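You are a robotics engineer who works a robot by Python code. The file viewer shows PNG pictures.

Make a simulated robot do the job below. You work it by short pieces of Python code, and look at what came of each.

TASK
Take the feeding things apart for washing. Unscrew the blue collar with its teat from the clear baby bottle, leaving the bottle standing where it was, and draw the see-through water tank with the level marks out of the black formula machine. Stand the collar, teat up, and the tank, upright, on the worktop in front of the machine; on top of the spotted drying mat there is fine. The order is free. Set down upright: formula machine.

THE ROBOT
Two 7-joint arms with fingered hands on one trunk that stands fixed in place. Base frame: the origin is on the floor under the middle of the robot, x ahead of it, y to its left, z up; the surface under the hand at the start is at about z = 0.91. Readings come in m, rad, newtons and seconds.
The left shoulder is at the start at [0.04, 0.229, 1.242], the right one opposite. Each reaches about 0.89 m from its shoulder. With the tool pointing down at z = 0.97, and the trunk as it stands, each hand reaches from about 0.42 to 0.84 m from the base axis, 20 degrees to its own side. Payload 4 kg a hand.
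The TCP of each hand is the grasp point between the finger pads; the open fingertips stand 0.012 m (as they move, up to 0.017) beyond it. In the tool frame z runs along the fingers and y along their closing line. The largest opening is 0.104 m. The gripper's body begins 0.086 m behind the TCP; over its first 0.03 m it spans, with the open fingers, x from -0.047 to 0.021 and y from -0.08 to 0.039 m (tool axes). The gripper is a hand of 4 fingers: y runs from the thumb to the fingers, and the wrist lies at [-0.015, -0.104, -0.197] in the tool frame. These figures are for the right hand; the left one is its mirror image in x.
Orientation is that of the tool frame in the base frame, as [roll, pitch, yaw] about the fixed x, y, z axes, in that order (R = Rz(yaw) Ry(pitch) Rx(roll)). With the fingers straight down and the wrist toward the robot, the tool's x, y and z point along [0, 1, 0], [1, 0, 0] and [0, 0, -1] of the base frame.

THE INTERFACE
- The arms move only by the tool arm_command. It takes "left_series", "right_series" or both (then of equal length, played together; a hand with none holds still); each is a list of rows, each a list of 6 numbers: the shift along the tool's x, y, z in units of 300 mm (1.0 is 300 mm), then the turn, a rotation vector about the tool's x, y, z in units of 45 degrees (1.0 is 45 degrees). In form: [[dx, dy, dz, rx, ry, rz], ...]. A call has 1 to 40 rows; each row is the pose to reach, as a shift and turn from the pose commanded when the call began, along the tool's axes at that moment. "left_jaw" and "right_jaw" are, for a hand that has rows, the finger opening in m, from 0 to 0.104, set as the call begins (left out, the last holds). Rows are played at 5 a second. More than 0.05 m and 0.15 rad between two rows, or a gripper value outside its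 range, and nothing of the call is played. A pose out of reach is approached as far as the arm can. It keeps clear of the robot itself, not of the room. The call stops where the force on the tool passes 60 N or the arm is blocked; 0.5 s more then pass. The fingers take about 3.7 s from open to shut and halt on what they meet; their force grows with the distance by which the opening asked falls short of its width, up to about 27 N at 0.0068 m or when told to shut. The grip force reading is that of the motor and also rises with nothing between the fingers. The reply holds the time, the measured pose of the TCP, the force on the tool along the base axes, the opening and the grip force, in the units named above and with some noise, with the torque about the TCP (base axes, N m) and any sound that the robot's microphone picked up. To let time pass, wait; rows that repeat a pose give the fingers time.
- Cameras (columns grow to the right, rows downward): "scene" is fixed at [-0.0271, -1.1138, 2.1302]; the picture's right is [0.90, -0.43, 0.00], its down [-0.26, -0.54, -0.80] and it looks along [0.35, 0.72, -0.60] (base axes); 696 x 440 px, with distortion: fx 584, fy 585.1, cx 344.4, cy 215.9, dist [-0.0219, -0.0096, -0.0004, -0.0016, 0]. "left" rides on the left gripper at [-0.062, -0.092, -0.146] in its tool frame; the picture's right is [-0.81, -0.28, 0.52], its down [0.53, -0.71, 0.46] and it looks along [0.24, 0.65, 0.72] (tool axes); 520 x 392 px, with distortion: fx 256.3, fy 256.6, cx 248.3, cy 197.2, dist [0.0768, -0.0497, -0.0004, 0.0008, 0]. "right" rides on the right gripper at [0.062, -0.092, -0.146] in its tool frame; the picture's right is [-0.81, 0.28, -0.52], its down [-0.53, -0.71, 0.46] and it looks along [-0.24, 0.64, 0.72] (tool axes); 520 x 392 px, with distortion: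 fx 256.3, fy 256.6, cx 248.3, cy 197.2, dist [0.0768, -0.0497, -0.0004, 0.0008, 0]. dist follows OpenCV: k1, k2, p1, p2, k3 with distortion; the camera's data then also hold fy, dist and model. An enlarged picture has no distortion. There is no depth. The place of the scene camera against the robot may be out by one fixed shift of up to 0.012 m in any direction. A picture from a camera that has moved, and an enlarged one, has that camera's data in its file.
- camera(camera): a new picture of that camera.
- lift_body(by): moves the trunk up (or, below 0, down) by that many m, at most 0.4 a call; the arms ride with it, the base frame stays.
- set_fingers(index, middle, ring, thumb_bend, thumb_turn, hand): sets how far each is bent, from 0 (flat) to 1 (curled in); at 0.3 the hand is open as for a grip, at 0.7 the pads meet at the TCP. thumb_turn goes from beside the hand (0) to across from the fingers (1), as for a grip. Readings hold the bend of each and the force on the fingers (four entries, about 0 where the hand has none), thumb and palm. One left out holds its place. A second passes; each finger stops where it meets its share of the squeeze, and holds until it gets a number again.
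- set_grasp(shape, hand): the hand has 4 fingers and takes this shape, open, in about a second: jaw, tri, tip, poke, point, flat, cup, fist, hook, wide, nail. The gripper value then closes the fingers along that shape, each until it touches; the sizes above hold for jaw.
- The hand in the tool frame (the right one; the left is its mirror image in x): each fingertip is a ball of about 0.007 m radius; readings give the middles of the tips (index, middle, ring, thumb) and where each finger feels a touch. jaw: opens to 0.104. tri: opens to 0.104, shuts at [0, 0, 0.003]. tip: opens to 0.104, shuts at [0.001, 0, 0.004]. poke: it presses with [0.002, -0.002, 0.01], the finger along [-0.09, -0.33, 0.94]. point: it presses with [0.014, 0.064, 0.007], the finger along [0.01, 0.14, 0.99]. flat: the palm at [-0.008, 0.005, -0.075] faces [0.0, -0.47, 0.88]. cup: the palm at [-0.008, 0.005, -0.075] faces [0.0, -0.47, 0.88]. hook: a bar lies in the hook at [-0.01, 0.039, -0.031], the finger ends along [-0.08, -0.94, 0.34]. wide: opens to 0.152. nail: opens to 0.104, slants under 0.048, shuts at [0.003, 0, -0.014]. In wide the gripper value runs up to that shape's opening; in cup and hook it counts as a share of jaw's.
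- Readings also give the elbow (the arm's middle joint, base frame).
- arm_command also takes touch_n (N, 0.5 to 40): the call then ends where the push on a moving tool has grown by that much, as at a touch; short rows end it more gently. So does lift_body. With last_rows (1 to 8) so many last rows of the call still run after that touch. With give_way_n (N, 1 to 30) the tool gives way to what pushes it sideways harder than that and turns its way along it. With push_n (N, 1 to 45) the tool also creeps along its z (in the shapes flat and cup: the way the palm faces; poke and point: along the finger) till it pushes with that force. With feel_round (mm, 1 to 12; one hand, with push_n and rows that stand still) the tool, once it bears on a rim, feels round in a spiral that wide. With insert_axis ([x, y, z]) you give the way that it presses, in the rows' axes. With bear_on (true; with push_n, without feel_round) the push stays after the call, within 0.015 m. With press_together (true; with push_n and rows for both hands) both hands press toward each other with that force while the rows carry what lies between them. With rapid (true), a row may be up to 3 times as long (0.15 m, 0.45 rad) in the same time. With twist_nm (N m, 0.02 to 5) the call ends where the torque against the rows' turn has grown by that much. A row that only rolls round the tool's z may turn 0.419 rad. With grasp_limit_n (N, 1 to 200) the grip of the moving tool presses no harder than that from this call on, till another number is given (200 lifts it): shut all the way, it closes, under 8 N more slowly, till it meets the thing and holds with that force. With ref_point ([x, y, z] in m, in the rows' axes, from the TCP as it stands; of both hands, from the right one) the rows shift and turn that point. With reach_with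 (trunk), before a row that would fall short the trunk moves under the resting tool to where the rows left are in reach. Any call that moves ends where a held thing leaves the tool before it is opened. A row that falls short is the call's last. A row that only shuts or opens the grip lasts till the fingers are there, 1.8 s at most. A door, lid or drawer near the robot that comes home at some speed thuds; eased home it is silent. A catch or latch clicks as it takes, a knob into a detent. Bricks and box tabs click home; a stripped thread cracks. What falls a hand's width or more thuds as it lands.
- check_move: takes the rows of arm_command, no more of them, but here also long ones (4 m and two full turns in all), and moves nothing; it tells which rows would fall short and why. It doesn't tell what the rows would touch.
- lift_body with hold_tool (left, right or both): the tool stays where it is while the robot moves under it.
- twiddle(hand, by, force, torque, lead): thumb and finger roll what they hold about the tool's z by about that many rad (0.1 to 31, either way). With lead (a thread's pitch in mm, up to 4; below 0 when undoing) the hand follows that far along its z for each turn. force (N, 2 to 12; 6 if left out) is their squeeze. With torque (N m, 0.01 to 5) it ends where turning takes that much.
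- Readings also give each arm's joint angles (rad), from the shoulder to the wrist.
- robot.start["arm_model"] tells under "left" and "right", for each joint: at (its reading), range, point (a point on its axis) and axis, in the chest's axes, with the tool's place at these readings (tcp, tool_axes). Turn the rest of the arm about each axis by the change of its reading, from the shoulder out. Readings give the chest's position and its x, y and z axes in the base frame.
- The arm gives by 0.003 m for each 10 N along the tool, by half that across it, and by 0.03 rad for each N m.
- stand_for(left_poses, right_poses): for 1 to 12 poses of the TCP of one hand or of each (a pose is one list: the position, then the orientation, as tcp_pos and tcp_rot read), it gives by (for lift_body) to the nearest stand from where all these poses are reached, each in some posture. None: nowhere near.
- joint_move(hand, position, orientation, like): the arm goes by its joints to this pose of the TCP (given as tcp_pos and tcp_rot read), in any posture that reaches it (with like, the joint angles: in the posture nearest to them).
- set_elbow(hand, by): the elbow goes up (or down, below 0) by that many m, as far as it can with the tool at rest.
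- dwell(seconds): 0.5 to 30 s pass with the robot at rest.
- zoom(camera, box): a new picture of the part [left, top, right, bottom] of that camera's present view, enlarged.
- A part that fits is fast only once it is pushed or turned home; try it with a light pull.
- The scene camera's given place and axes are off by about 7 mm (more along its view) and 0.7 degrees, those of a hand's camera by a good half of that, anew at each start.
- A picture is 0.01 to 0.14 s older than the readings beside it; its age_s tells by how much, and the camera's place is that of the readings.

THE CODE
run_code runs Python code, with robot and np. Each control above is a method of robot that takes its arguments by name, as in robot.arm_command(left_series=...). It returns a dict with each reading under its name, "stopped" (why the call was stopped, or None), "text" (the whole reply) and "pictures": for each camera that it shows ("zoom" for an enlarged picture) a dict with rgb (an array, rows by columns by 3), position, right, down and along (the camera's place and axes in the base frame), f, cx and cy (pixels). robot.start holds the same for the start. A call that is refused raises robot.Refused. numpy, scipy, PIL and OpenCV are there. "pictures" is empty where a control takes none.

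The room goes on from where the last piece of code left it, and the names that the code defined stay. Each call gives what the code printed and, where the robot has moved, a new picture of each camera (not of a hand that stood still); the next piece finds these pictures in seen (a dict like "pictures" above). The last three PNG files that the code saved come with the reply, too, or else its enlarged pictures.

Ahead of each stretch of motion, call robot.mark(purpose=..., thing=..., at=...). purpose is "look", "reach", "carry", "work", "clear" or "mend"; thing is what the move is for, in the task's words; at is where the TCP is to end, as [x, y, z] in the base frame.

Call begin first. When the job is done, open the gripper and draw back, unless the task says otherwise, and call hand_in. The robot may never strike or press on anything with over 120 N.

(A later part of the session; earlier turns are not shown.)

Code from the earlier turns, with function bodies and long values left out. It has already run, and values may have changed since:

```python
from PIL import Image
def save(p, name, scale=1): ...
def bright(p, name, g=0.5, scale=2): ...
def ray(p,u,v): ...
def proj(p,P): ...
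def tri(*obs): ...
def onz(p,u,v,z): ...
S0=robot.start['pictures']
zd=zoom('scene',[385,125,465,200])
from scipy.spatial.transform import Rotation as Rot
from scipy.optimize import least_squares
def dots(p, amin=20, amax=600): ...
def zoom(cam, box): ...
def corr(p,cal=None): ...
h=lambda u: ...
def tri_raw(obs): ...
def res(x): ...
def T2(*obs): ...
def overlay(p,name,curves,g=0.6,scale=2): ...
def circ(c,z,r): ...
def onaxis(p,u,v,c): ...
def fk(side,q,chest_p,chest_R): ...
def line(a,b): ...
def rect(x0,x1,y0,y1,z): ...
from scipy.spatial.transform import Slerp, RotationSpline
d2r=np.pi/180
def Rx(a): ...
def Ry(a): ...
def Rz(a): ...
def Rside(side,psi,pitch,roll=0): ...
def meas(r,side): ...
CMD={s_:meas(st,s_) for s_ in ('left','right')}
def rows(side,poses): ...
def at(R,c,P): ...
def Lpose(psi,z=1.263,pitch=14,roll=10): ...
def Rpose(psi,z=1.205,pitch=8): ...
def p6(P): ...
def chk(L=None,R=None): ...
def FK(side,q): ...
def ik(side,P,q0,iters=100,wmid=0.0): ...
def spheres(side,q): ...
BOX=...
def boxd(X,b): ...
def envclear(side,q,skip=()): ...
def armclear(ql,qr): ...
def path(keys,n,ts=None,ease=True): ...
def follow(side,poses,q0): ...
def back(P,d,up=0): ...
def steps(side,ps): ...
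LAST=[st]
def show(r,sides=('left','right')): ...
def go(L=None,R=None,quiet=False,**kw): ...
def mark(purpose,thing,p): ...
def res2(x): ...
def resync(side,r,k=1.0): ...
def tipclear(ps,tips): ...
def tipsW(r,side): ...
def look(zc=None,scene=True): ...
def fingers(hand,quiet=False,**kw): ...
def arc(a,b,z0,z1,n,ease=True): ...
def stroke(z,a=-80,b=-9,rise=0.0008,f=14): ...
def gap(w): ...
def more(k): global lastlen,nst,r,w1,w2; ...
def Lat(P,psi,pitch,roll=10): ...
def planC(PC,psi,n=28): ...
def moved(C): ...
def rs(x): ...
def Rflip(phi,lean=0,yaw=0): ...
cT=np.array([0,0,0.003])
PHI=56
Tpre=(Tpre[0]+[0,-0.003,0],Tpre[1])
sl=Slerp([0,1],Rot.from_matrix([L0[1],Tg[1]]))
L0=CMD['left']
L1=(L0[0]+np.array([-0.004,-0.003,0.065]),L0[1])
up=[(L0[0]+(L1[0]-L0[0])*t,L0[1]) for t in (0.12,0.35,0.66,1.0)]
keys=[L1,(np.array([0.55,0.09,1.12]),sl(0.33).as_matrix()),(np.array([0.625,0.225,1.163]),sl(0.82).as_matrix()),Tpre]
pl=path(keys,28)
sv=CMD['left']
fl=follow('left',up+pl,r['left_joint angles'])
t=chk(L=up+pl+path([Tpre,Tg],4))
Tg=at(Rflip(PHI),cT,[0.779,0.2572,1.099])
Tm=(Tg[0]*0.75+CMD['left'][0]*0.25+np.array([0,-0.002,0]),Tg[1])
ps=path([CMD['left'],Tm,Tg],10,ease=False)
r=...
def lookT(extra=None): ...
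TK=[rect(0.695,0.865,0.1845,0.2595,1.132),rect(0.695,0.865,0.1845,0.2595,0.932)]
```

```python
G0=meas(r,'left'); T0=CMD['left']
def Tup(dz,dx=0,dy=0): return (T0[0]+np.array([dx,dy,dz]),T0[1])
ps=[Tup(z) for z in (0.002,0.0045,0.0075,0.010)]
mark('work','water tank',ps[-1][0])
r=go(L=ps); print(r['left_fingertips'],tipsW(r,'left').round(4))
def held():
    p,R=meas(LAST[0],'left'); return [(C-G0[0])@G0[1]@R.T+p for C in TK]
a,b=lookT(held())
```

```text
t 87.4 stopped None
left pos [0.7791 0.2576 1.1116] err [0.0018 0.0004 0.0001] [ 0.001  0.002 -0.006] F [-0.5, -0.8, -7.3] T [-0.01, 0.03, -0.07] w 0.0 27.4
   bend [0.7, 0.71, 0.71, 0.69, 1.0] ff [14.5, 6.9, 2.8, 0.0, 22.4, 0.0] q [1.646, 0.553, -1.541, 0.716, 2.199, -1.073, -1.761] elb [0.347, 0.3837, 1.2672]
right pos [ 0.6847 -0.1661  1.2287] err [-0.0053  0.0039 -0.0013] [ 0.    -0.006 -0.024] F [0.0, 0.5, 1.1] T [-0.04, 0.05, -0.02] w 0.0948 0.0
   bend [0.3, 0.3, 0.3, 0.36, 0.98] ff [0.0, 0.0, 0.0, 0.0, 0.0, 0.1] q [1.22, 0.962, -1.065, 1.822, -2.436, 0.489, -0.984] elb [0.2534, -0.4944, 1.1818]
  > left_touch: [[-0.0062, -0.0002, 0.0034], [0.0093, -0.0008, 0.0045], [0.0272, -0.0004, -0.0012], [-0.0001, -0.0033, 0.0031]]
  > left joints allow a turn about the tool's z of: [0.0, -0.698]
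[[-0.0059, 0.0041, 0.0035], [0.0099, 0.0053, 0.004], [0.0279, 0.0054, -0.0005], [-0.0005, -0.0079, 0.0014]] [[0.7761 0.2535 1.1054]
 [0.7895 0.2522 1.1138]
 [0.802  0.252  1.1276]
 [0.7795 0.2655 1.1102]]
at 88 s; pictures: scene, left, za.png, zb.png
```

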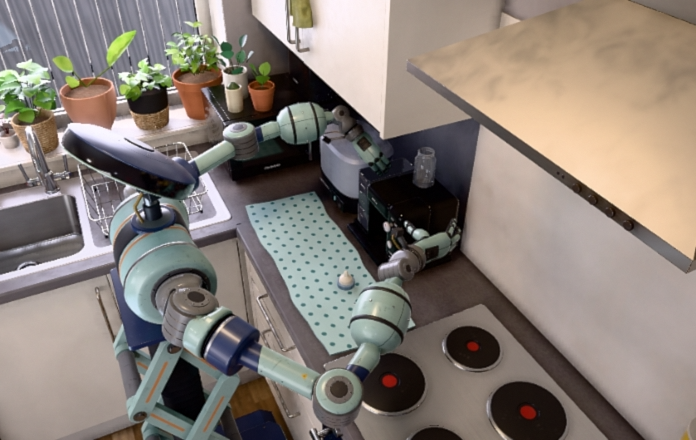

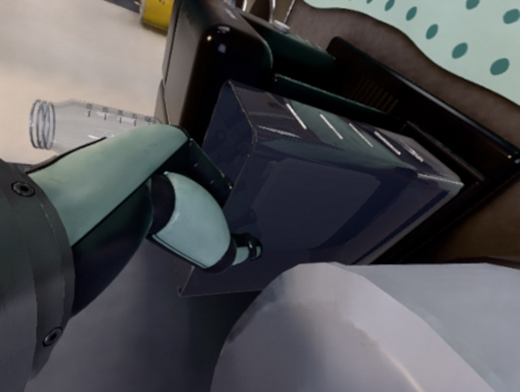

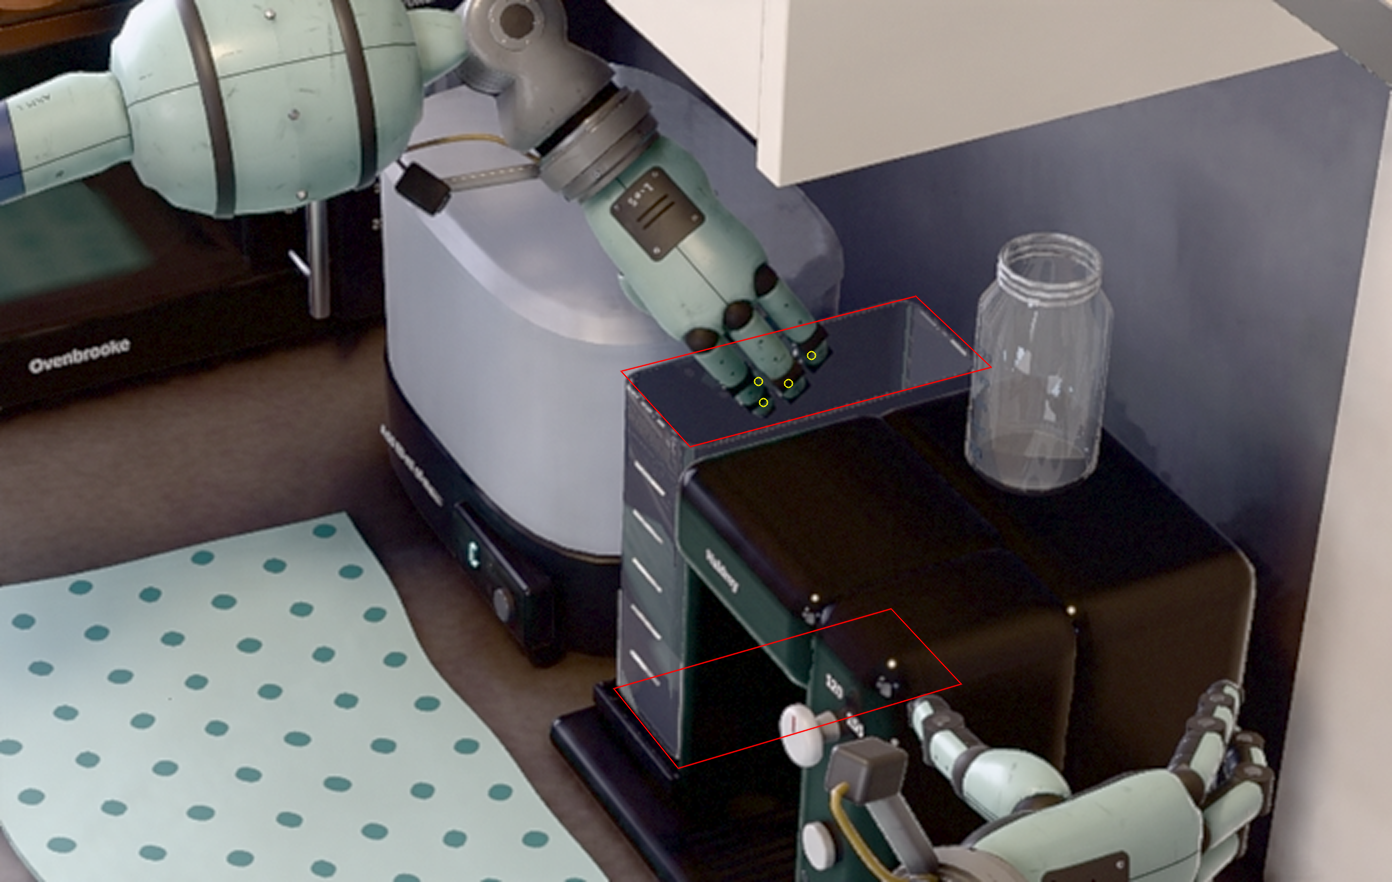

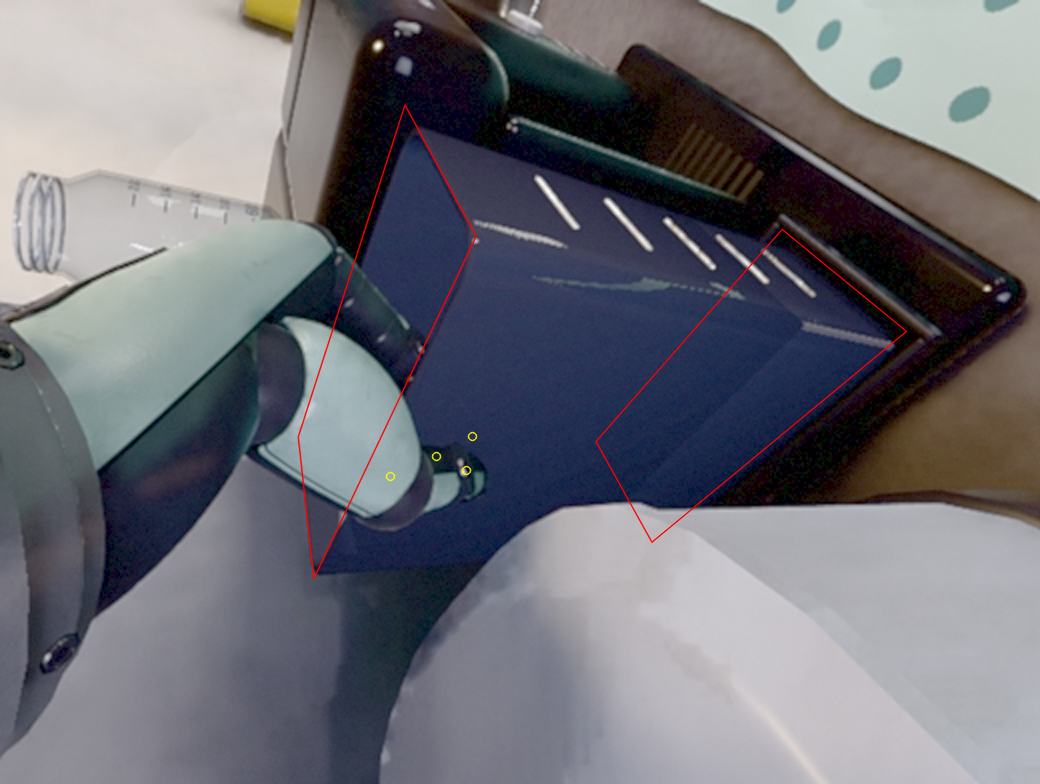

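```python
PT0=T0[0]+T0[1]@cT
def Tp(P,th=0,lean=0,yaw=0,pit=0): return at(Rz(yaw)@Ry(pit)@Rx(-lean)@T0[1]@Rx(-th),cT,P)
ps=[Tp(PT0+[-0.001*min(1,i/2),-0.001*min(1,i/2),z],th) for i,(z,th) in enumerate([(0.011,2),(0.012,4),(0.0135,5),(0.0155,5),(0.018,5),(0.021,5),(0.025,5),(0.030,5),(0.035,5),(0.038,5)])]
print([ (p+R@np.array([0.015,-0.104,-0.197])).round(3) for p,R in ps[-1:]])
t=chk(L=ps); print(t[:200])
if t.startswith('every'):
    mark('work','water tank',ps[-1][0])
    r=go(L=ps); print(r['left_fingertips'],tipsW(r,'left').round(4))
    a,b=lookT([C+[0,0,0.038] for C in TK])
```

```text
[array([0.684, 0.377, 1.303])]
every row is in reach
left fingertips at the last pose, as now bent (base frame): [[0.774, 0.253, 1.133], [0.787, 0.252, 1.142], [0.799, 0.252, 1.156], [0.778, 0.265, 1.137]]
t 92.9 stopped None
left pos [0.78   0.2578 1.1407] err [0.0037 0.0013 0.0012] [ 0.002  0.009 -0.008] F [0.2, -1.4, -8.4] T [0.13, 0.04, 0.02] w 0.0 26.7
   bend [0.7, 0.71, 0.71, 0.69, 1.0] ff [16.0, 7.8, 3.1, 0.0, 25.8, 0.0] q [1.66, 0.499, -1.463, 0.56, 2.248, -1.204, -1.848] elb [0.3568, 0.3673, 1.2704]
right pos [ 0.6844 -0.1662  1.2286] err [-0.0056  0.0038 -0.0014] [ 0.    -0.006 -0.024] F [-0.4, 0.5, 0.2] T [-0.01, -0.02, -0.01] w 0.0948 0.0
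   bend [0.3, 0.3, 0.3, 0.36, 0.98] ff [0.1, 0.1, 0.1, 0.1, 0.0, 0.1] q [1.218, 0.963, -1.065, 1.824, -2.438, 0.489, -0.983] elb [0.2513, -0.4976, 1.1802]
  > left_touch: [[-0.0056, -0.0004, 0.0031], [0.0126, 0.0003, 0.0025], [0.0267, 0.0009, -0.0018], [-0.0008, -0.0031, 0.0027]]
  > left joints allow a turn about the tool's z of: [0.0, -0.873]
[[-0.0059, 0.0041, 0.0035], [0.0131, 0.0046, 0.0038], [0.0264, 0.0057, -0.0011], [-0.0011, -0.0069, 0.0014]] [[0.7768 0.2534 1.1348]
 [0.7928 0.2528 1.1451]
 [0.8011 0.252  1.1566]
 [0.7802 0.2646 1.1384]]
at 94 s; pictures: scene, left, za.png, zb.png
```

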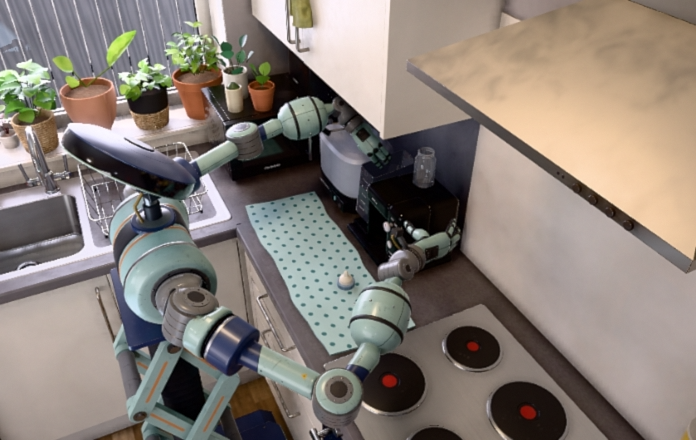

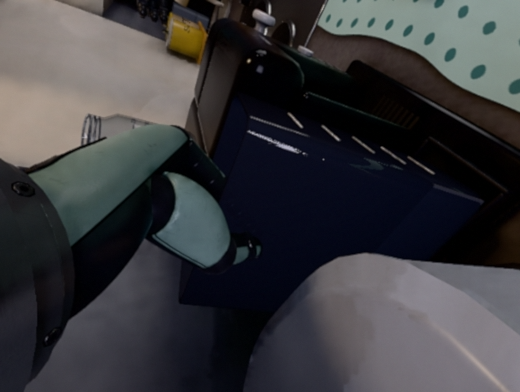

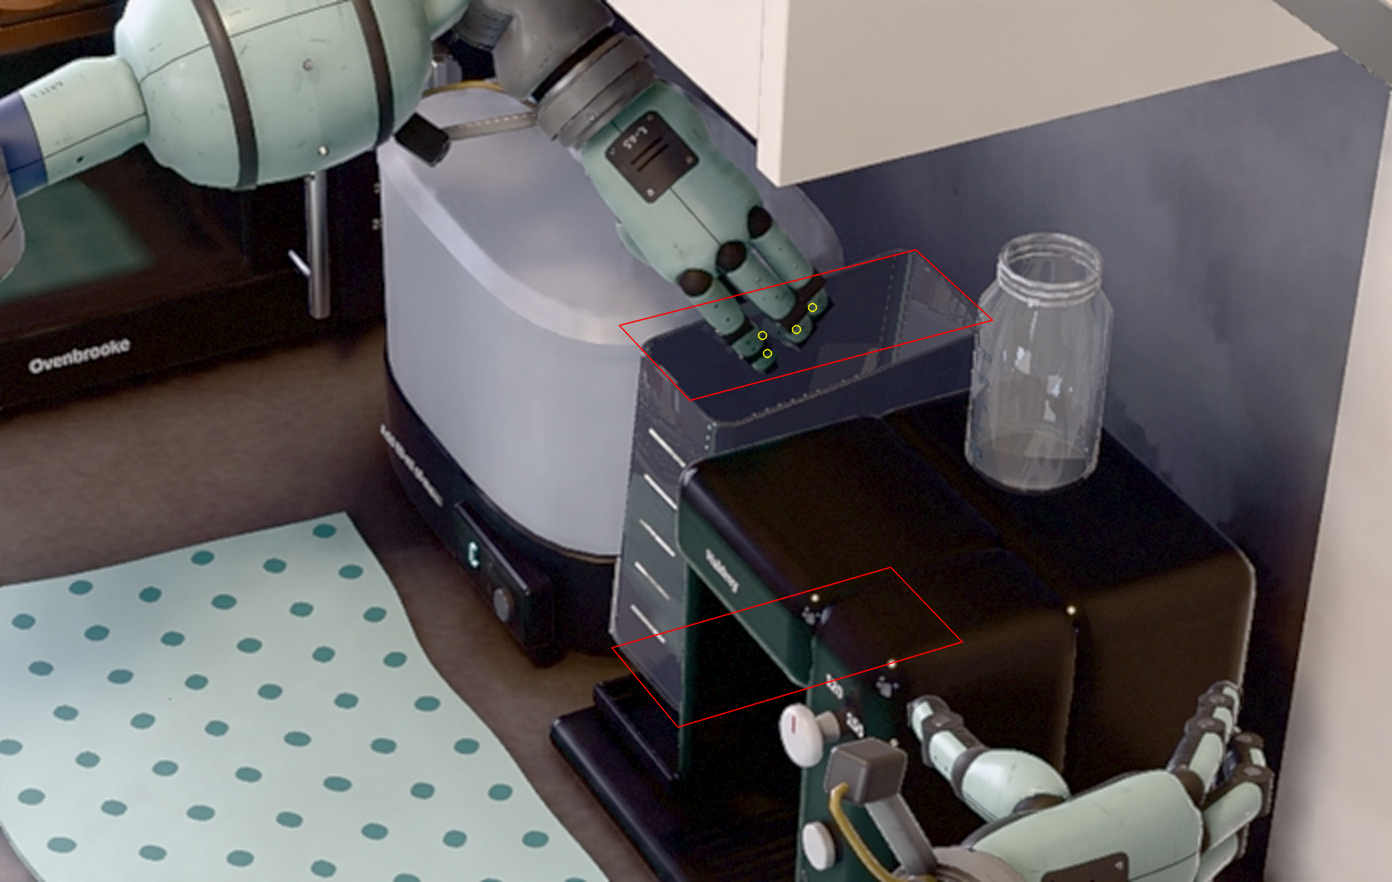

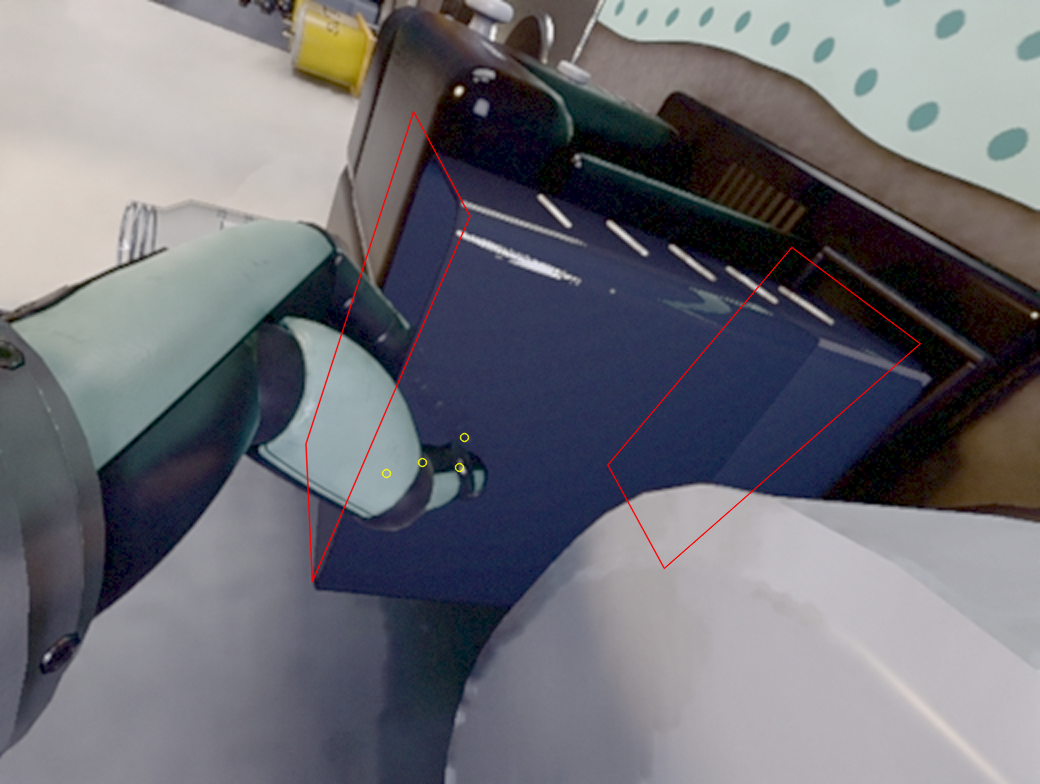

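```python
MK={(k,sd):np.array([-0.0857,sd*0.0153,0.1607-0.03*k]) for k in range(5) for sd in (1,-1)}
MK.update({'FL':np.array([-0.082,0.0355,0.2]),'FR':np.array([-0.082,-0.0355,0.2]),'BL':np.array([0.082,0.0355,0.2]),'BR':np.array([0.082,-0.0355,0.2])})
TB=[rect(-0.085,0.085,-0.0375,0.0375,0.2),rect(-0.085,0.085,-0.0375,0.0375,0.0)]
def fitT(obs,x0):
    def f(x):
        R=Rot.from_euler('xyz',x[3:]).as_matrix(); out=[]
        for p,k,u,v in obs:
            o,d=ray(corr(p),h(u),h(v)); out+=list((np.eye(3)-np.outer(d,d))@(x[:3]+R@MK[k]-o))
        return np.array(out)
    s=least_squares(f,x0); R=Rot.from_euler('xyz',s.x[3:]).as_matrix()
    print('tank',s.x[:3].round(4),'rpy',np.degrees(s.x[3:]).round(1),'res',np.abs(s.fun).max().round(4))
    return s.x[:3],R
ob=[(a,(k,1),*uv) for k,uv in enumerate([(649,429),(645,475),(640,520),(636,563),(632,606)])]+[(a,(k,-1),*uv) for k,uv in enumerate([(682,465),(677,511),(672,555),(669,598),(664,641)])]+[(a,'FL',643,345),(a,'FR',712,424),(a,'BL',905,251)]
ob+=[(b,(k,-1),*uv) for k,uv in enumerate([(540,196),(609,222),(671,246),(728,268),(780,288)])]+[(b,(k,1),*uv) for k,uv in enumerate([(570,226),(647,254),(715,279),(777,302),(833,323)])]+[(b,'BL',316,588)]
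tp,tR=fitT(ob,[0.78,0.24,0.97,0.1,0,0.1])
for C in TB: print((C[:4]@tR.T+tp).round(3).tolist())
p,R=meas(r,'left'); print('pinch in tank',(tR.T@(p+R@cT-tp)).round(4))
REL=(R.T@(tp-p),R.T@tR)
```

```text
tank [0.7881 0.2449 0.9643] rpy [ 6.9 -1.4  5.5] res 0.0025
[[0.705, 0.175, 1.156], [0.874, 0.192, 1.16], [0.866, 0.266, 1.169], [0.697, 0.249, 1.165]]
[[0.707, 0.2, 0.958], [0.876, 0.216, 0.962], [0.869, 0.29, 0.971], [0.7, 0.274, 0.967]]
pinch in tank [-0.001   0.034   0.1711]
at 94 s; pictures: none, as the robot has not moved
```

```python
P1=CMD['left'][0]+CMD['left'][1]@cT
keys=[CMD['left'],Tp(P1+[-0.05,0.004,0.001],6,1,-3),Tp(P1+[-0.20,0.004,0.001],10,5,-3),Tp(P1+[-0.26,-0.004,-0.018],11,7,-2)]
ps=path(keys,20)
f_=follow('left',ps,r['left_joint angles']); print(max(e for _,e in f_),min(envclear('left',q,skip=('tank','ster','mach')) for q,_ in f_), min(min(boxd(X,BOX['ster'])-rr for n,(X,rr) in spheres('left',q).items() if n in('cam','j7','heel','wristA','wristB','bulb')) for q,_ in f_))
t=chk(L=ps); print(t[:100])
if t.startswith('every'):
    mark('carry','water tank',ps[-1][0])
    r=go(L=ps); print(r['left_fingertips'])
    def predT():
        p,R=meas(LAST[0],'left'); return p+R@REL[0],R@REL[1]
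    def lookT2():
        tp,tR=predT(); cs=[C@tR.T+tp for C in TB]
        a=zoom('scene',[255,150,405,300]); overlay(a,'za.png',cs,g=0.65)
        b=zoom('left',[150,20,520,392]); overlay(b,'zb.png',cs,g=0.5); return a,b
    a,b=lookT2()
```

```text
5.8271841862551504e-05 (0.044, 'wristA', 'cab') 0.06653344701254041
every row is in reach
left fingertips at the last pose, as now bent (base frame): [[0.514, 0.248, 1.
t 100.3 stopped None
left pos [0.5178 0.2535 1.1208] err [ 0.0014  0.0004 -0.0006] [ 0.002 -0.003 -0.002] F [-1.0, 0.1, -7.8] T [0.23, 0.12, -0.06] w 0.0 27.4
   bend [0.7, 0.71, 0.7, 0.68, 1.0] ff [13.9, 8.7, 5.3, 0.0, 27.8, 0.1] q [1.511, 1.363, -1.447, 1.939, 2.356, -0.782, -1.595] elb [0.1409, 0.5587, 1.2394]
right pos [ 0.6841 -0.1662  1.2276] err [-0.0059  0.0038 -0.0024] [ 0.    -0.006 -0.024] F [-0.3, 0.7, 0.6] T [-0.02, 0.0, -0.01] w 0.0948 0.1
   bend [0.3, 0.3, 0.3, 0.36, 0.98] ff [0.0, 0.0, 0.0, 0.0, 0.0, 0.0] q [1.215, 0.962, -1.065, 1.822, -2.442, 0.487, -0.983] elb [0.2478, -0.4971, 1.1791]
  > left_touch: [[-0.0068, -0.0019, 0.0031], [0.0114, 0.0002, 0.0029], [0.0277, 0.0025, -0.0021], [0.0006, -0.0052, 0.0042]]
  > left joints allow a turn about the tool's z of: [2.443, -0.524]
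[[-0.0067, 0.0023, 0.0041], [0.0124, 0.004, 0.0038], [0.0281, 0.0077, 0.0001], [-0.0001, -0.0086, 0.003]]
at 101 s; pictures: scene, left, za.png, zb.png
```

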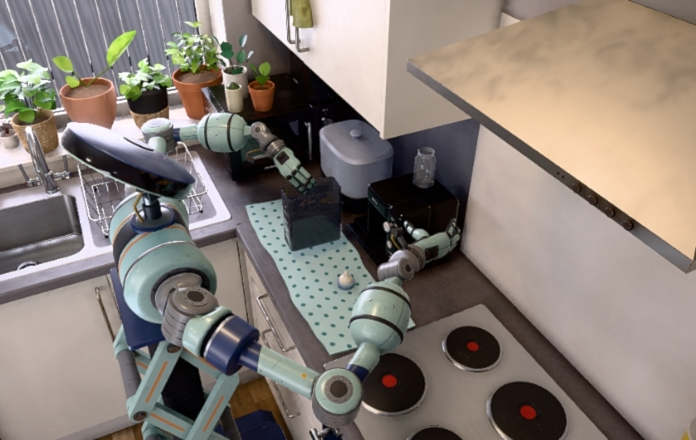

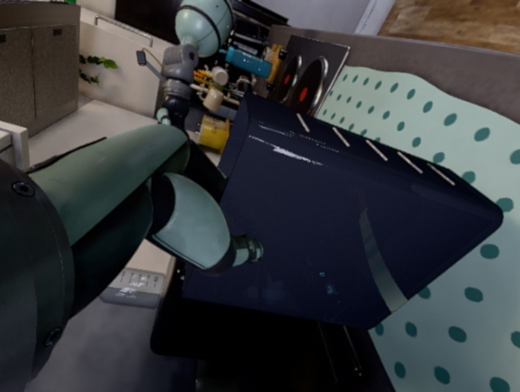

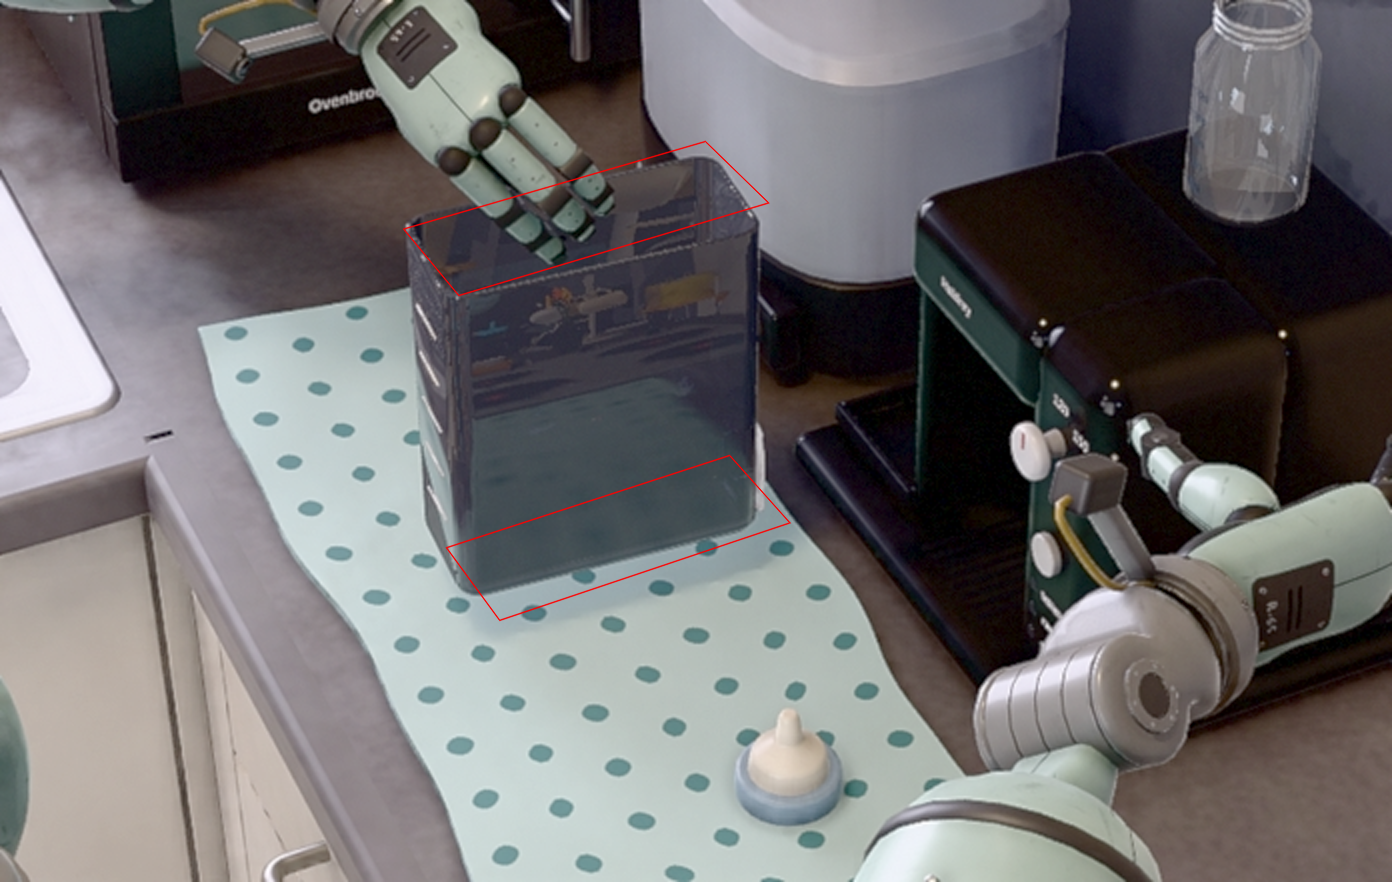

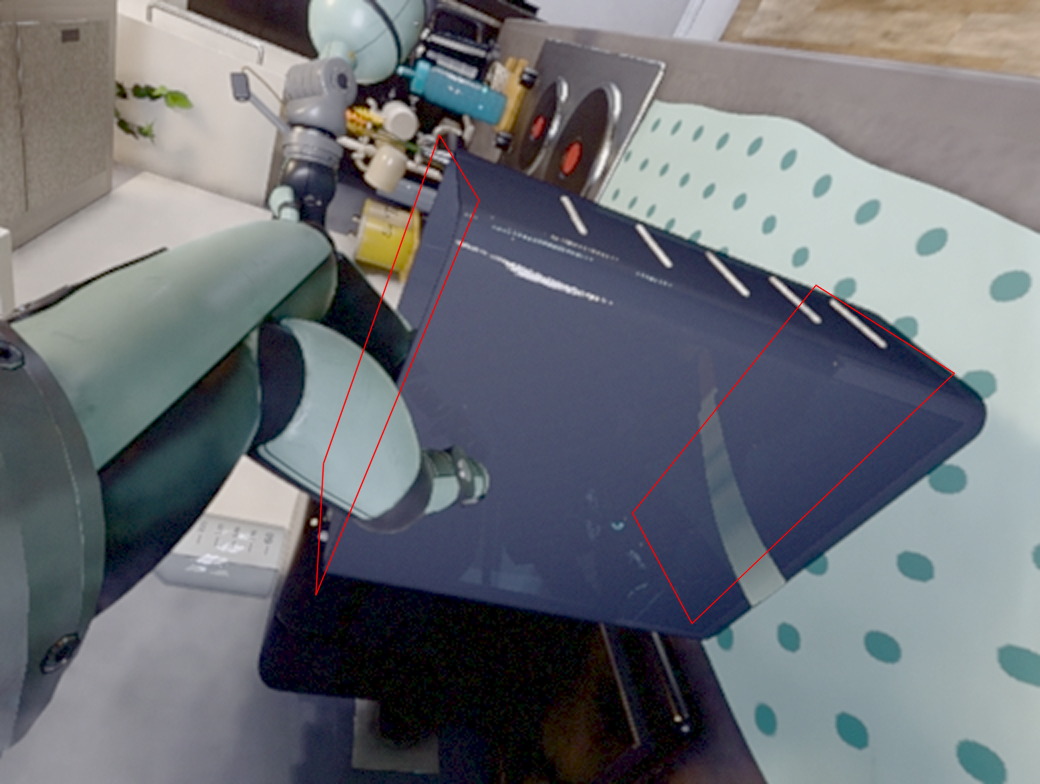

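```python
MK.update({'bFL':np.array([-0.083,0.0355,0.0]),'bFR':np.array([-0.083,-0.0355,0.0]),'bBL':np.array([0.083,0.0355,0.0]),'bBR':np.array([0.083,-0.0355,0.0])})
ob=[(a,(0,1),416,305),(a,(0,-1),436,339),(a,(1,1),419,352),(a,(1,-1),439,386),(a,(4,1),429,487),(a,(4,-1),448,521),(a,'FL',408,225),(a,'FR',463,296),(a,'BL',707,157),(a,'BR',757,224)]
ob+=[(b,(k,-1),*uv) for k,uv in enumerate([(564,198),(639,227),(709,254),(772,279),(831,301)])]+[(b,(k,1),*uv) for k,uv in enumerate([(584,233),(670,265),(748,295),(819,322),(884,346)])]+[(b,'BL',326,573)]
tp,tR=fitT(ob,[0.52,0.22,0.95,0,0,0])
for C in TB: print((C[:4]@tR.T+tp).round(3).tolist())
p,R=meas(r,'left'); print('pinch in tank',(tR.T@(p+R@cT-tp)).round(4))
REL=(R.T@(tp-p),R.T@tR)
```

```text
tank [0.5211 0.2245 0.9464] rpy [ 1.  -0.2 -3. ] res 0.0036
[[0.434, 0.188, 1.146], [0.603, 0.179, 1.146], [0.607, 0.254, 1.147], [0.437, 0.263, 1.147]]
[[0.434, 0.191, 0.946], [0.604, 0.183, 0.946], [0.608, 0.257, 0.947], [0.438, 0.266, 0.947]]
pinch in tank [-0.0027  0.0309  0.1715]
at 101 s; pictures: none, as the robot has not moved
```

```python
L0=CMD['left']
dz=[0.004,0.009,0.014,0.019,0.023,0.027,0.030,0.032,0.0335,0.035]
ps=[(L0[0]+np.array([0,-0.012*min(1,(i+1)/5),-z]),L0[1]) for i,z in enumerate(dz)]
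mark('carry','water tank',ps[-1][0])
r=go(L=ps,touch_n=7)
tp,tR=predT(); print(tp.round(4))
a,b=lookT2()
```

```text
t 104.2 stopped None
left pos [0.5166 0.2429 1.0876] err [0.0002 0.0018 0.0012] [ 0.002 -0.003 -0.002] F [-0.3, -0.5, -5.0] T [0.31, 0.09, 0.02] w 0.0 27.4
   bend [0.7, 0.71, 0.71, 0.68, 1.0] ff [14.8, 8.6, 5.0, 0.0, 29.0, 0.0] q [1.47, 1.349, -1.499, 1.96, 2.351, -0.702, -1.646] elb [0.1461, 0.5559, 1.236]
right pos [ 0.6839 -0.1665  1.2279] err [-0.0061  0.0035 -0.0021] [ 0.    -0.006 -0.024] F [0.2, 1.2, -0.1] T [-0.01, -0.01, -0.02] w 0.0948 0.1
   bend [0.3, 0.3, 0.3, 0.36, 0.98] ff [0.1, 0.0, 0.0, 0.0, 0.0, 0.1] q [1.215, 0.962, -1.065, 1.822, -2.442, 0.487, -0.983] elb [0.2478, -0.4971, 1.1791]
  > left_touch: [[-0.0072, -0.0012, 0.0017], [0.0116, -0.0005, 0.0038], [0.0275, 0.0017, -0.0026], [-0.0009, -0.0051, 0.0036]]
  > left joints allow a turn about the tool's z of: [2.618, -0.524]
[0.5199 0.2139 0.9132]
at 105 s; pictures: scene, left, za.png, zb.png
```

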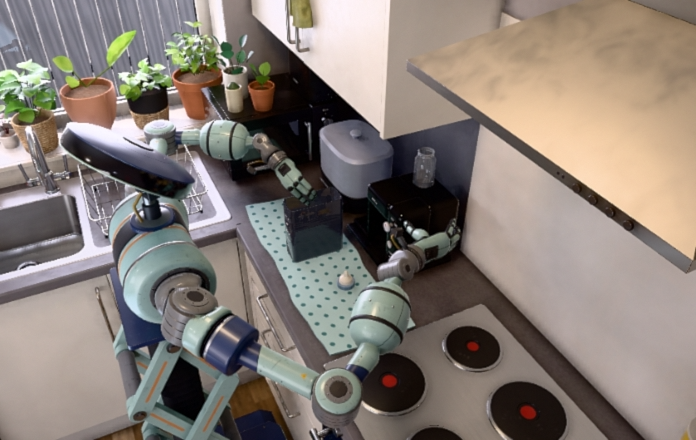

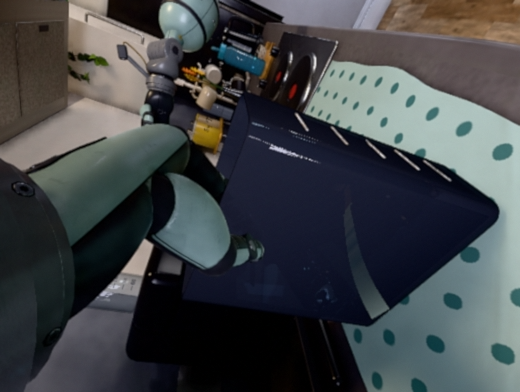

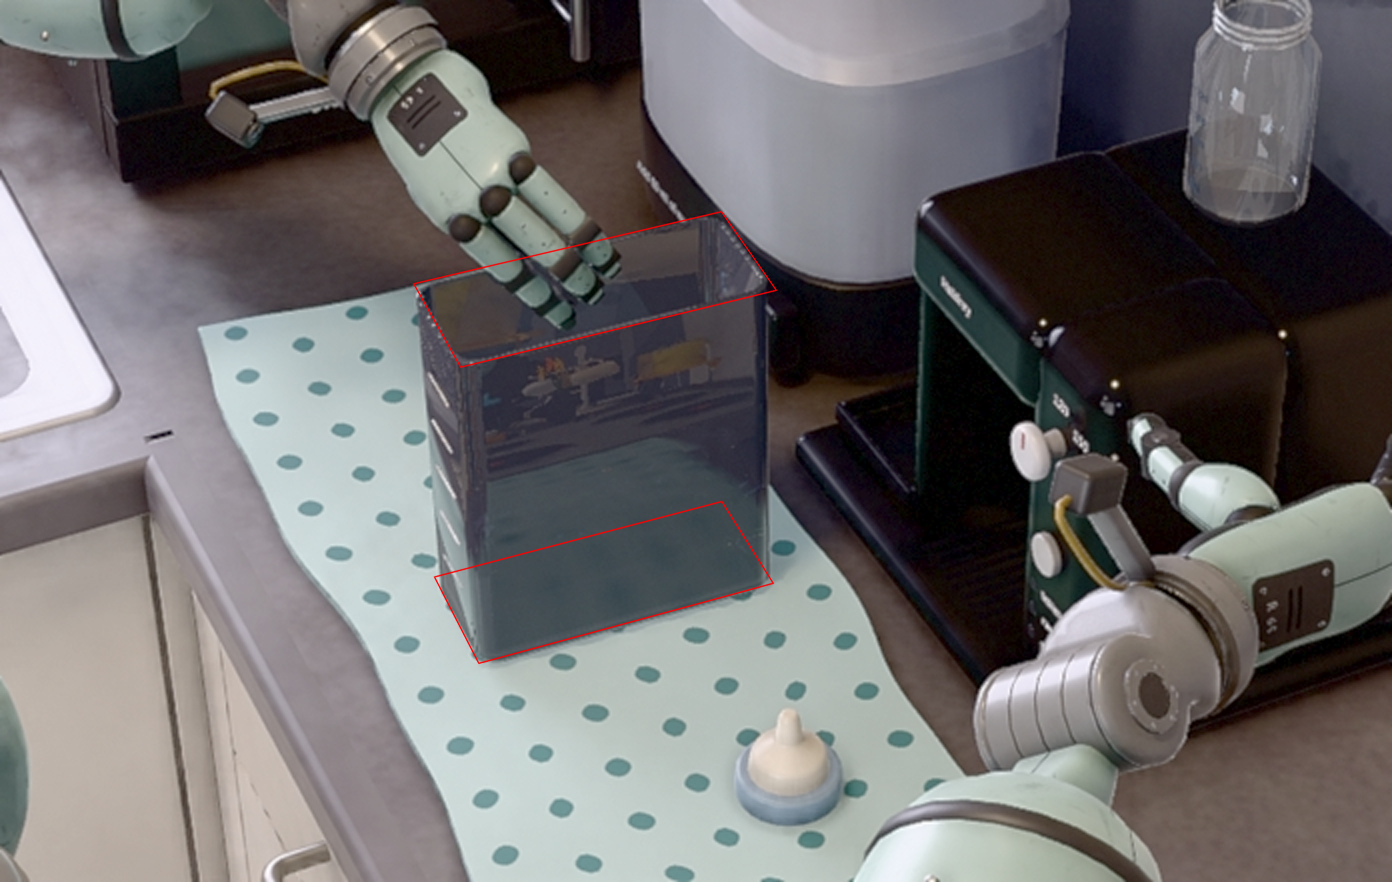

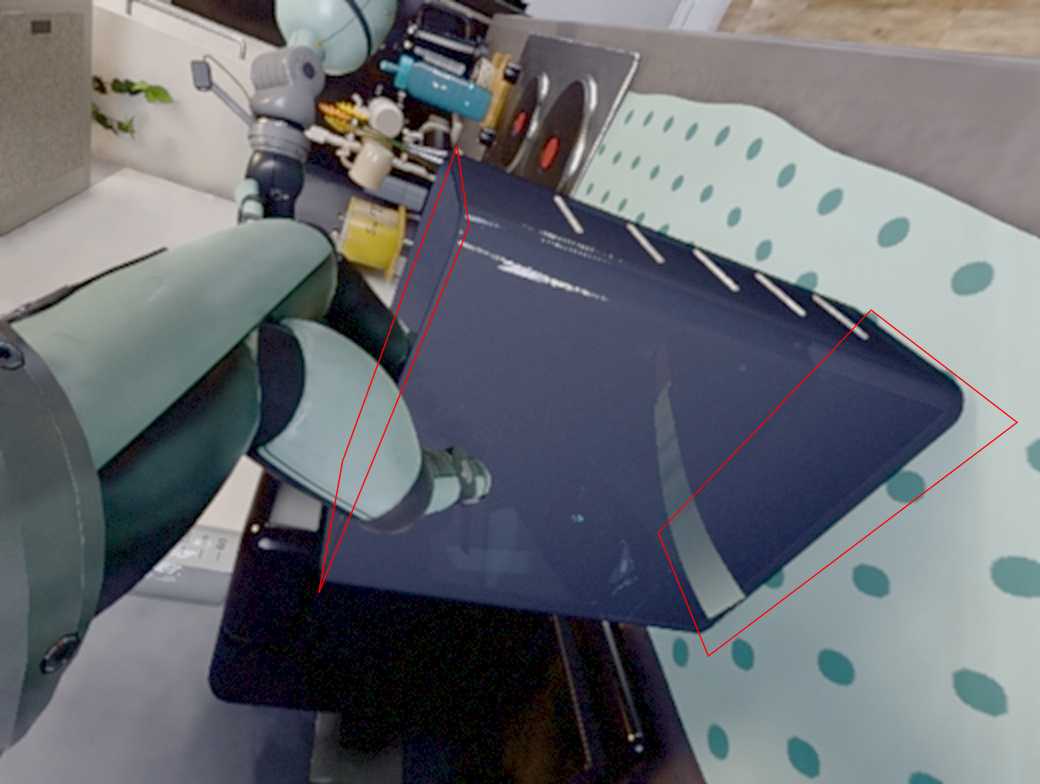

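```python
L0=CMD['left']
ps=[(L0[0]+np.array([0,0,-z]),L0[1]) for z in (0.0012,0.0023)]
mark('carry','water tank',ps[-1][0])
r=go(L=ps,touch_n=7)
if r['left_contact_force'][2]>-3.5:
    mark('clear','water tank',CMD['left'][0])
    r=go(L=[CMD['left']],left_jaw=0.03); print(tipsW(r,'left').round(4))
a,b=lookT2()
```

```text
t 106.4 stopped None
left pos [0.5163 0.242  1.087 ] err [-0.0001  0.0009  0.0029] [ 0.002 -0.003 -0.001] F [0.7, 0.2, -1.3] T [0.28, 0.05, 0.01] w 0.0 27.2
   bend [0.7, 0.71, 0.71, 0.68, 1.0] ff [14.2, 7.6, 4.8, 0.0, 27.2, 0.0] q [1.464, 1.347, -1.497, 1.958, 2.351, -0.7, -1.648] elb [0.1459, 0.5596, 1.2333]
right pos [ 0.6834 -0.1661  1.228 ] err [-0.0066  0.0039 -0.002 ] [ 0.002 -0.007 -0.024] F [-0.1, 0.0, 0.2] T [0.02, 0.02, 0.01] w 0.0948 0.0
   bend [0.3, 0.3, 0.3, 0.36, 0.98] ff [0.0, 0.0, 0.0, 0.1, 0.0, 0.1] q [1.215, 0.962, -1.063, 1.822, -2.443, 0.485, -0.981] elb [0.2478, -0.4971, 1.1791]
  > left_touch: [[-0.0051, -0.0022, 0.0031], [0.0097, 0.0, 0.0017], [0.0286, 0.0017, -0.0027], [-0.0008, -0.0044, 0.004]]
  > left joints allow a turn about the tool's z of: [2.618, -0.524]
t 109.0 stopped None
left pos [0.5174 0.2422 1.0872] err [0.001  0.0011 0.0031] [ 0.002 -0.002  0.   ] F [-0.4, 0.4, 0.6] T [-0.02, 0.01, 0.0] w 0.029 0.3
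   bend [0.59, 0.59, 0.58, 0.59, 1.0] ff [0.1, 0.0, 0.0, 0.0, 0.0, 0.0] q [1.464, 1.349, -1.494, 1.96, 2.351, -0.702, -1.646] elb [0.1459, 0.5596, 1.2333]
right pos [ 0.6834 -0.1661  1.228 ] err [-0.0066  0.0039 -0.002 ] [ 0.002 -0.007 -0.024] F [-0.3, 0.6, 0.4] T [0.03, -0.01, -0.02] w 0.0948 0.1
   bend [0.3, 0.3, 0.3, 0.36, 0.98] ff [0.0, 0.0, 0.0, 0.0, 0.0, 0.0] q [1.215, 0.962, -1.065, 1.822, -2.442, 0.485, -0.981] elb [0.2478, -0.4971, 1.1791]
  > left_mean force: [0.32, -0.29, -1.13]
  > right_mean force: [-0.05, -0.06, -0.14]
  > left joints allow a turn about the tool's z of: [2.618, -0.524]
[[0.5118 0.2197 1.086 ]
 [0.5264 0.2199 1.0957]
 [0.5377 0.221  1.1088]
 [0.5227 0.2645 1.0778]]
at 110 s; pictures: scene, left, za.png, zb.png
```

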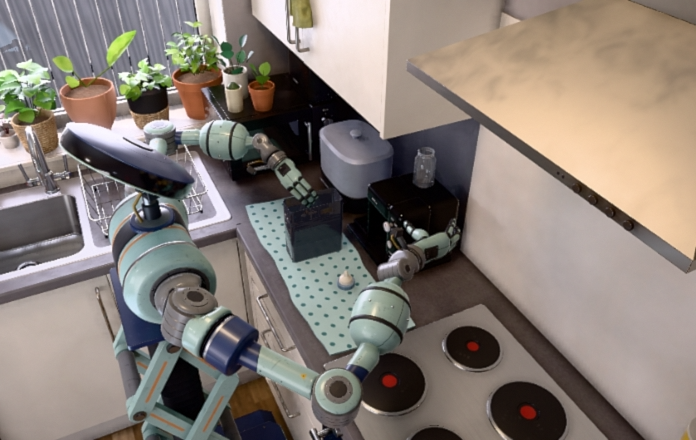

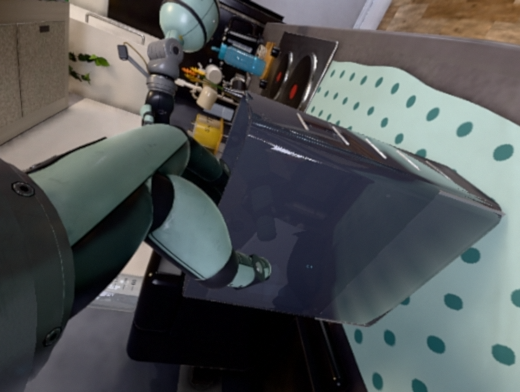

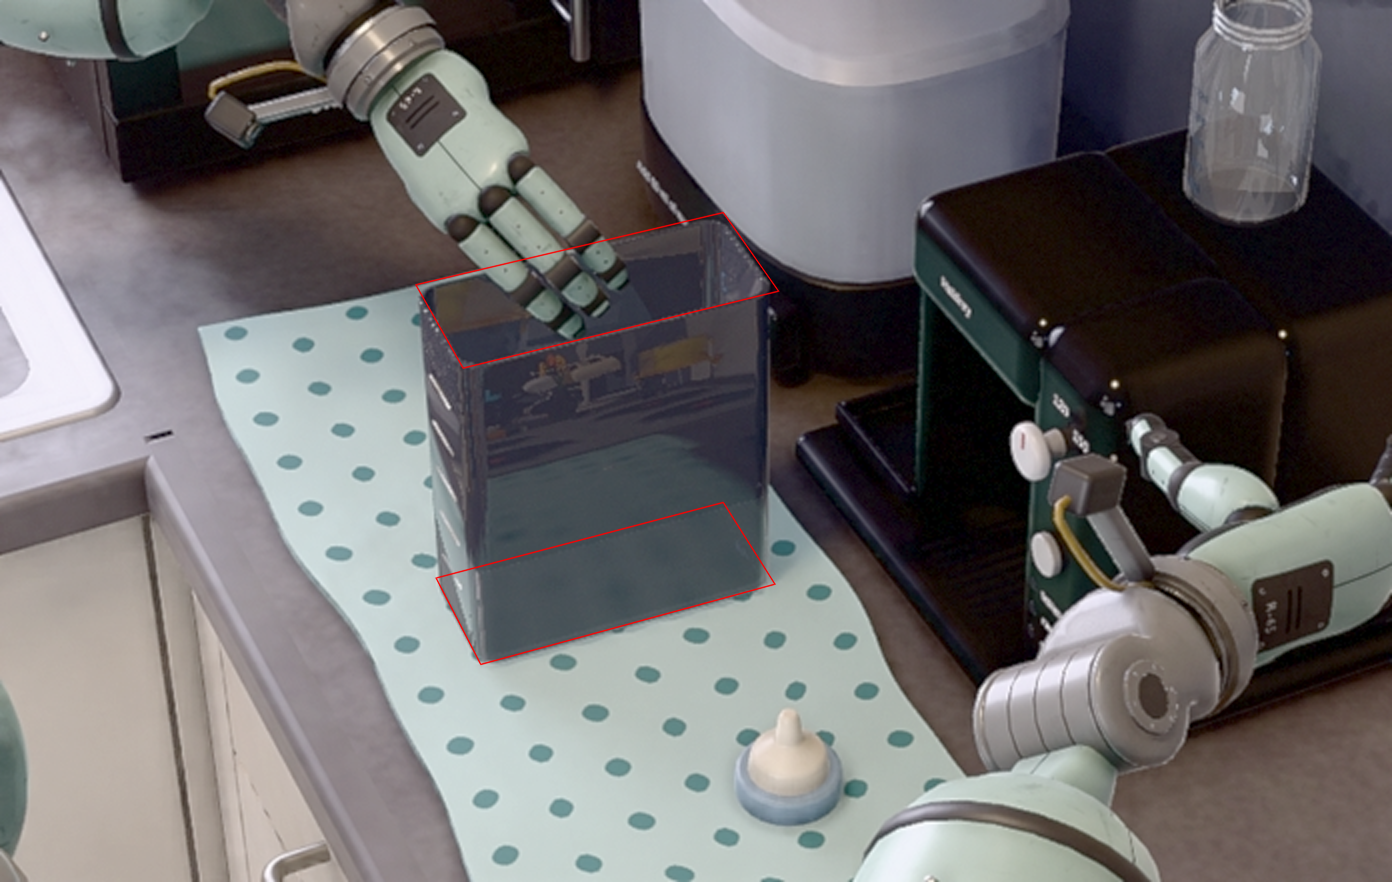

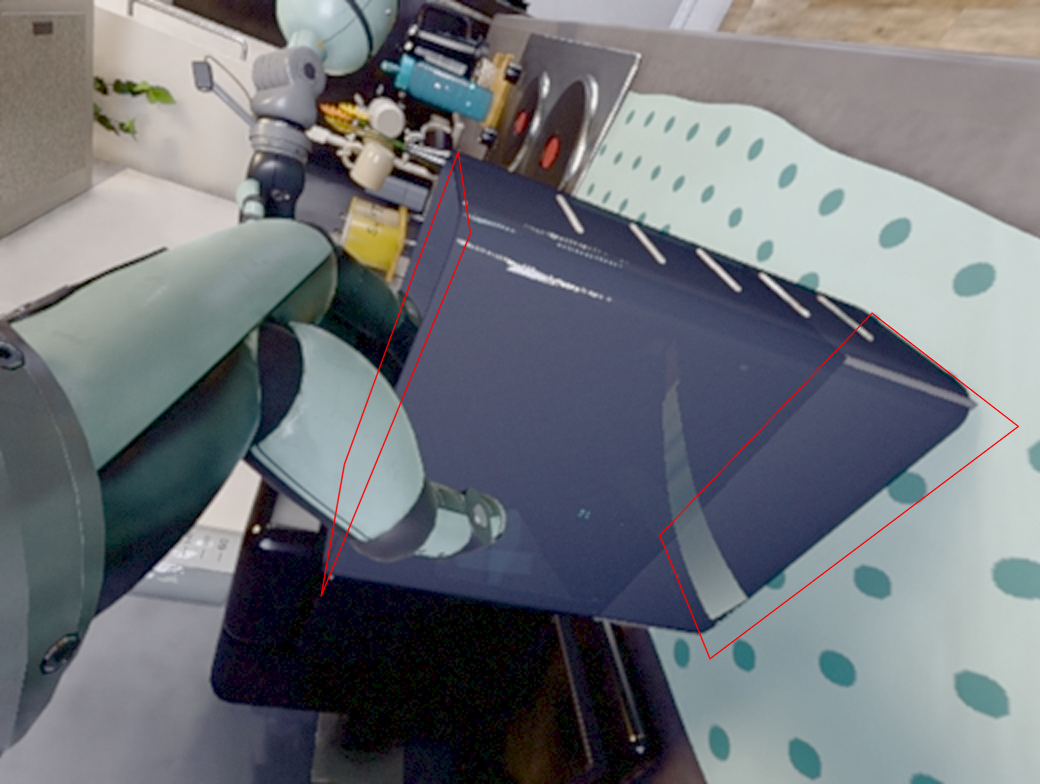

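```python
L0=CMD['left']
offs=[(0,0,0.008),(-0.001,0.001,0.022),(-0.003,0.002,0.04),(-0.005,0.002,0.06),(-0.008,0.003,0.08),(-0.011,0.005,0.098),(-0.014,0.008,0.114),(-0.016,0.011,0.128),(-0.018,0.014,0.139),(-0.019,0.016,0.147),(-0.02,0.018,0.153),(-0.02,0.019,0.157),(-0.02,0.02,0.159)]
ps=[(L0[0]+np.array(o),L0[1]) for o in offs]
t=chk(L=ps); print(t[:60])
if t.startswith('every'):
    mark('clear','water tank',ps[-1][0])
    r=go(L=ps,left_jaw=0.104)
B0=[0.8288,0.0866]
cs=[circ(B0,1.157,0.030),circ(B0,1.2424,0.031)]
a=zoom('scene',[230,110,480,365]); overlay(a,'za.png',cs,g=0.7)
b=zoom('scene',[385,125,465,200])
Image.fromarray(np.hstack([np.asarray(zd['rgb'])[:,200:500],np.asarray(b['rgb'])[:,200:500]]).astype(np.uint8)).resize((1200,882),Image.LANCZOS).save('zb.png')
now=robot.camera(camera='scene')['pictures']['scene']
Image.fromarray(((np.asarray(now['rgb']).astype(float)+np.asarray(S0['scene']['rgb']))/2).astype(np.uint8)).resize((1392,880),Image.LANCZOS).save('zc.png')
```

```text
every row is in reach
left fingertips at the last pose, as n
t 115.1 stopped None
left pos [0.4981 0.2613 1.2433] err [0.0017 0.0002 0.0002] [ 0.002 -0.002  0.   ] F [1.1, 0.5, 0.0] T [-0.02, -0.01, 0.0] w 0.098 0.1
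   bend [0.3, 0.3, 0.3, 0.34, 0.97] ff [0.1, 0.0, 0.0, 0.0, 0.0, 0.1] q [1.754, 1.358, -1.354, 1.909, 2.36, -1.004, -1.342] elb [0.1403, 0.5601, 1.2666]
right pos [ 0.6835 -0.1661  1.228 ] err [-0.0065  0.0039 -0.002 ] [ 0.002 -0.007 -0.024] F [-0.2, 0.0, -1.3] T [0.0, 0.04, 0.01] w 0.0948 0.0
   bend [0.3, 0.3, 0.3, 0.36, 0.98] ff [0.1, 0.0, 0.0, 0.1, 0.1, 0.1] q [1.215, 0.962, -1.065, 1.822, -2.442, 0.485, -0.983] elb [0.2478, -0.4971, 1.1791]
  > left joints allow a turn about the tool's z of: [2.443, -0.698]
at 117 s; pictures: scene, left, za.png, zb.png, zc.png
```

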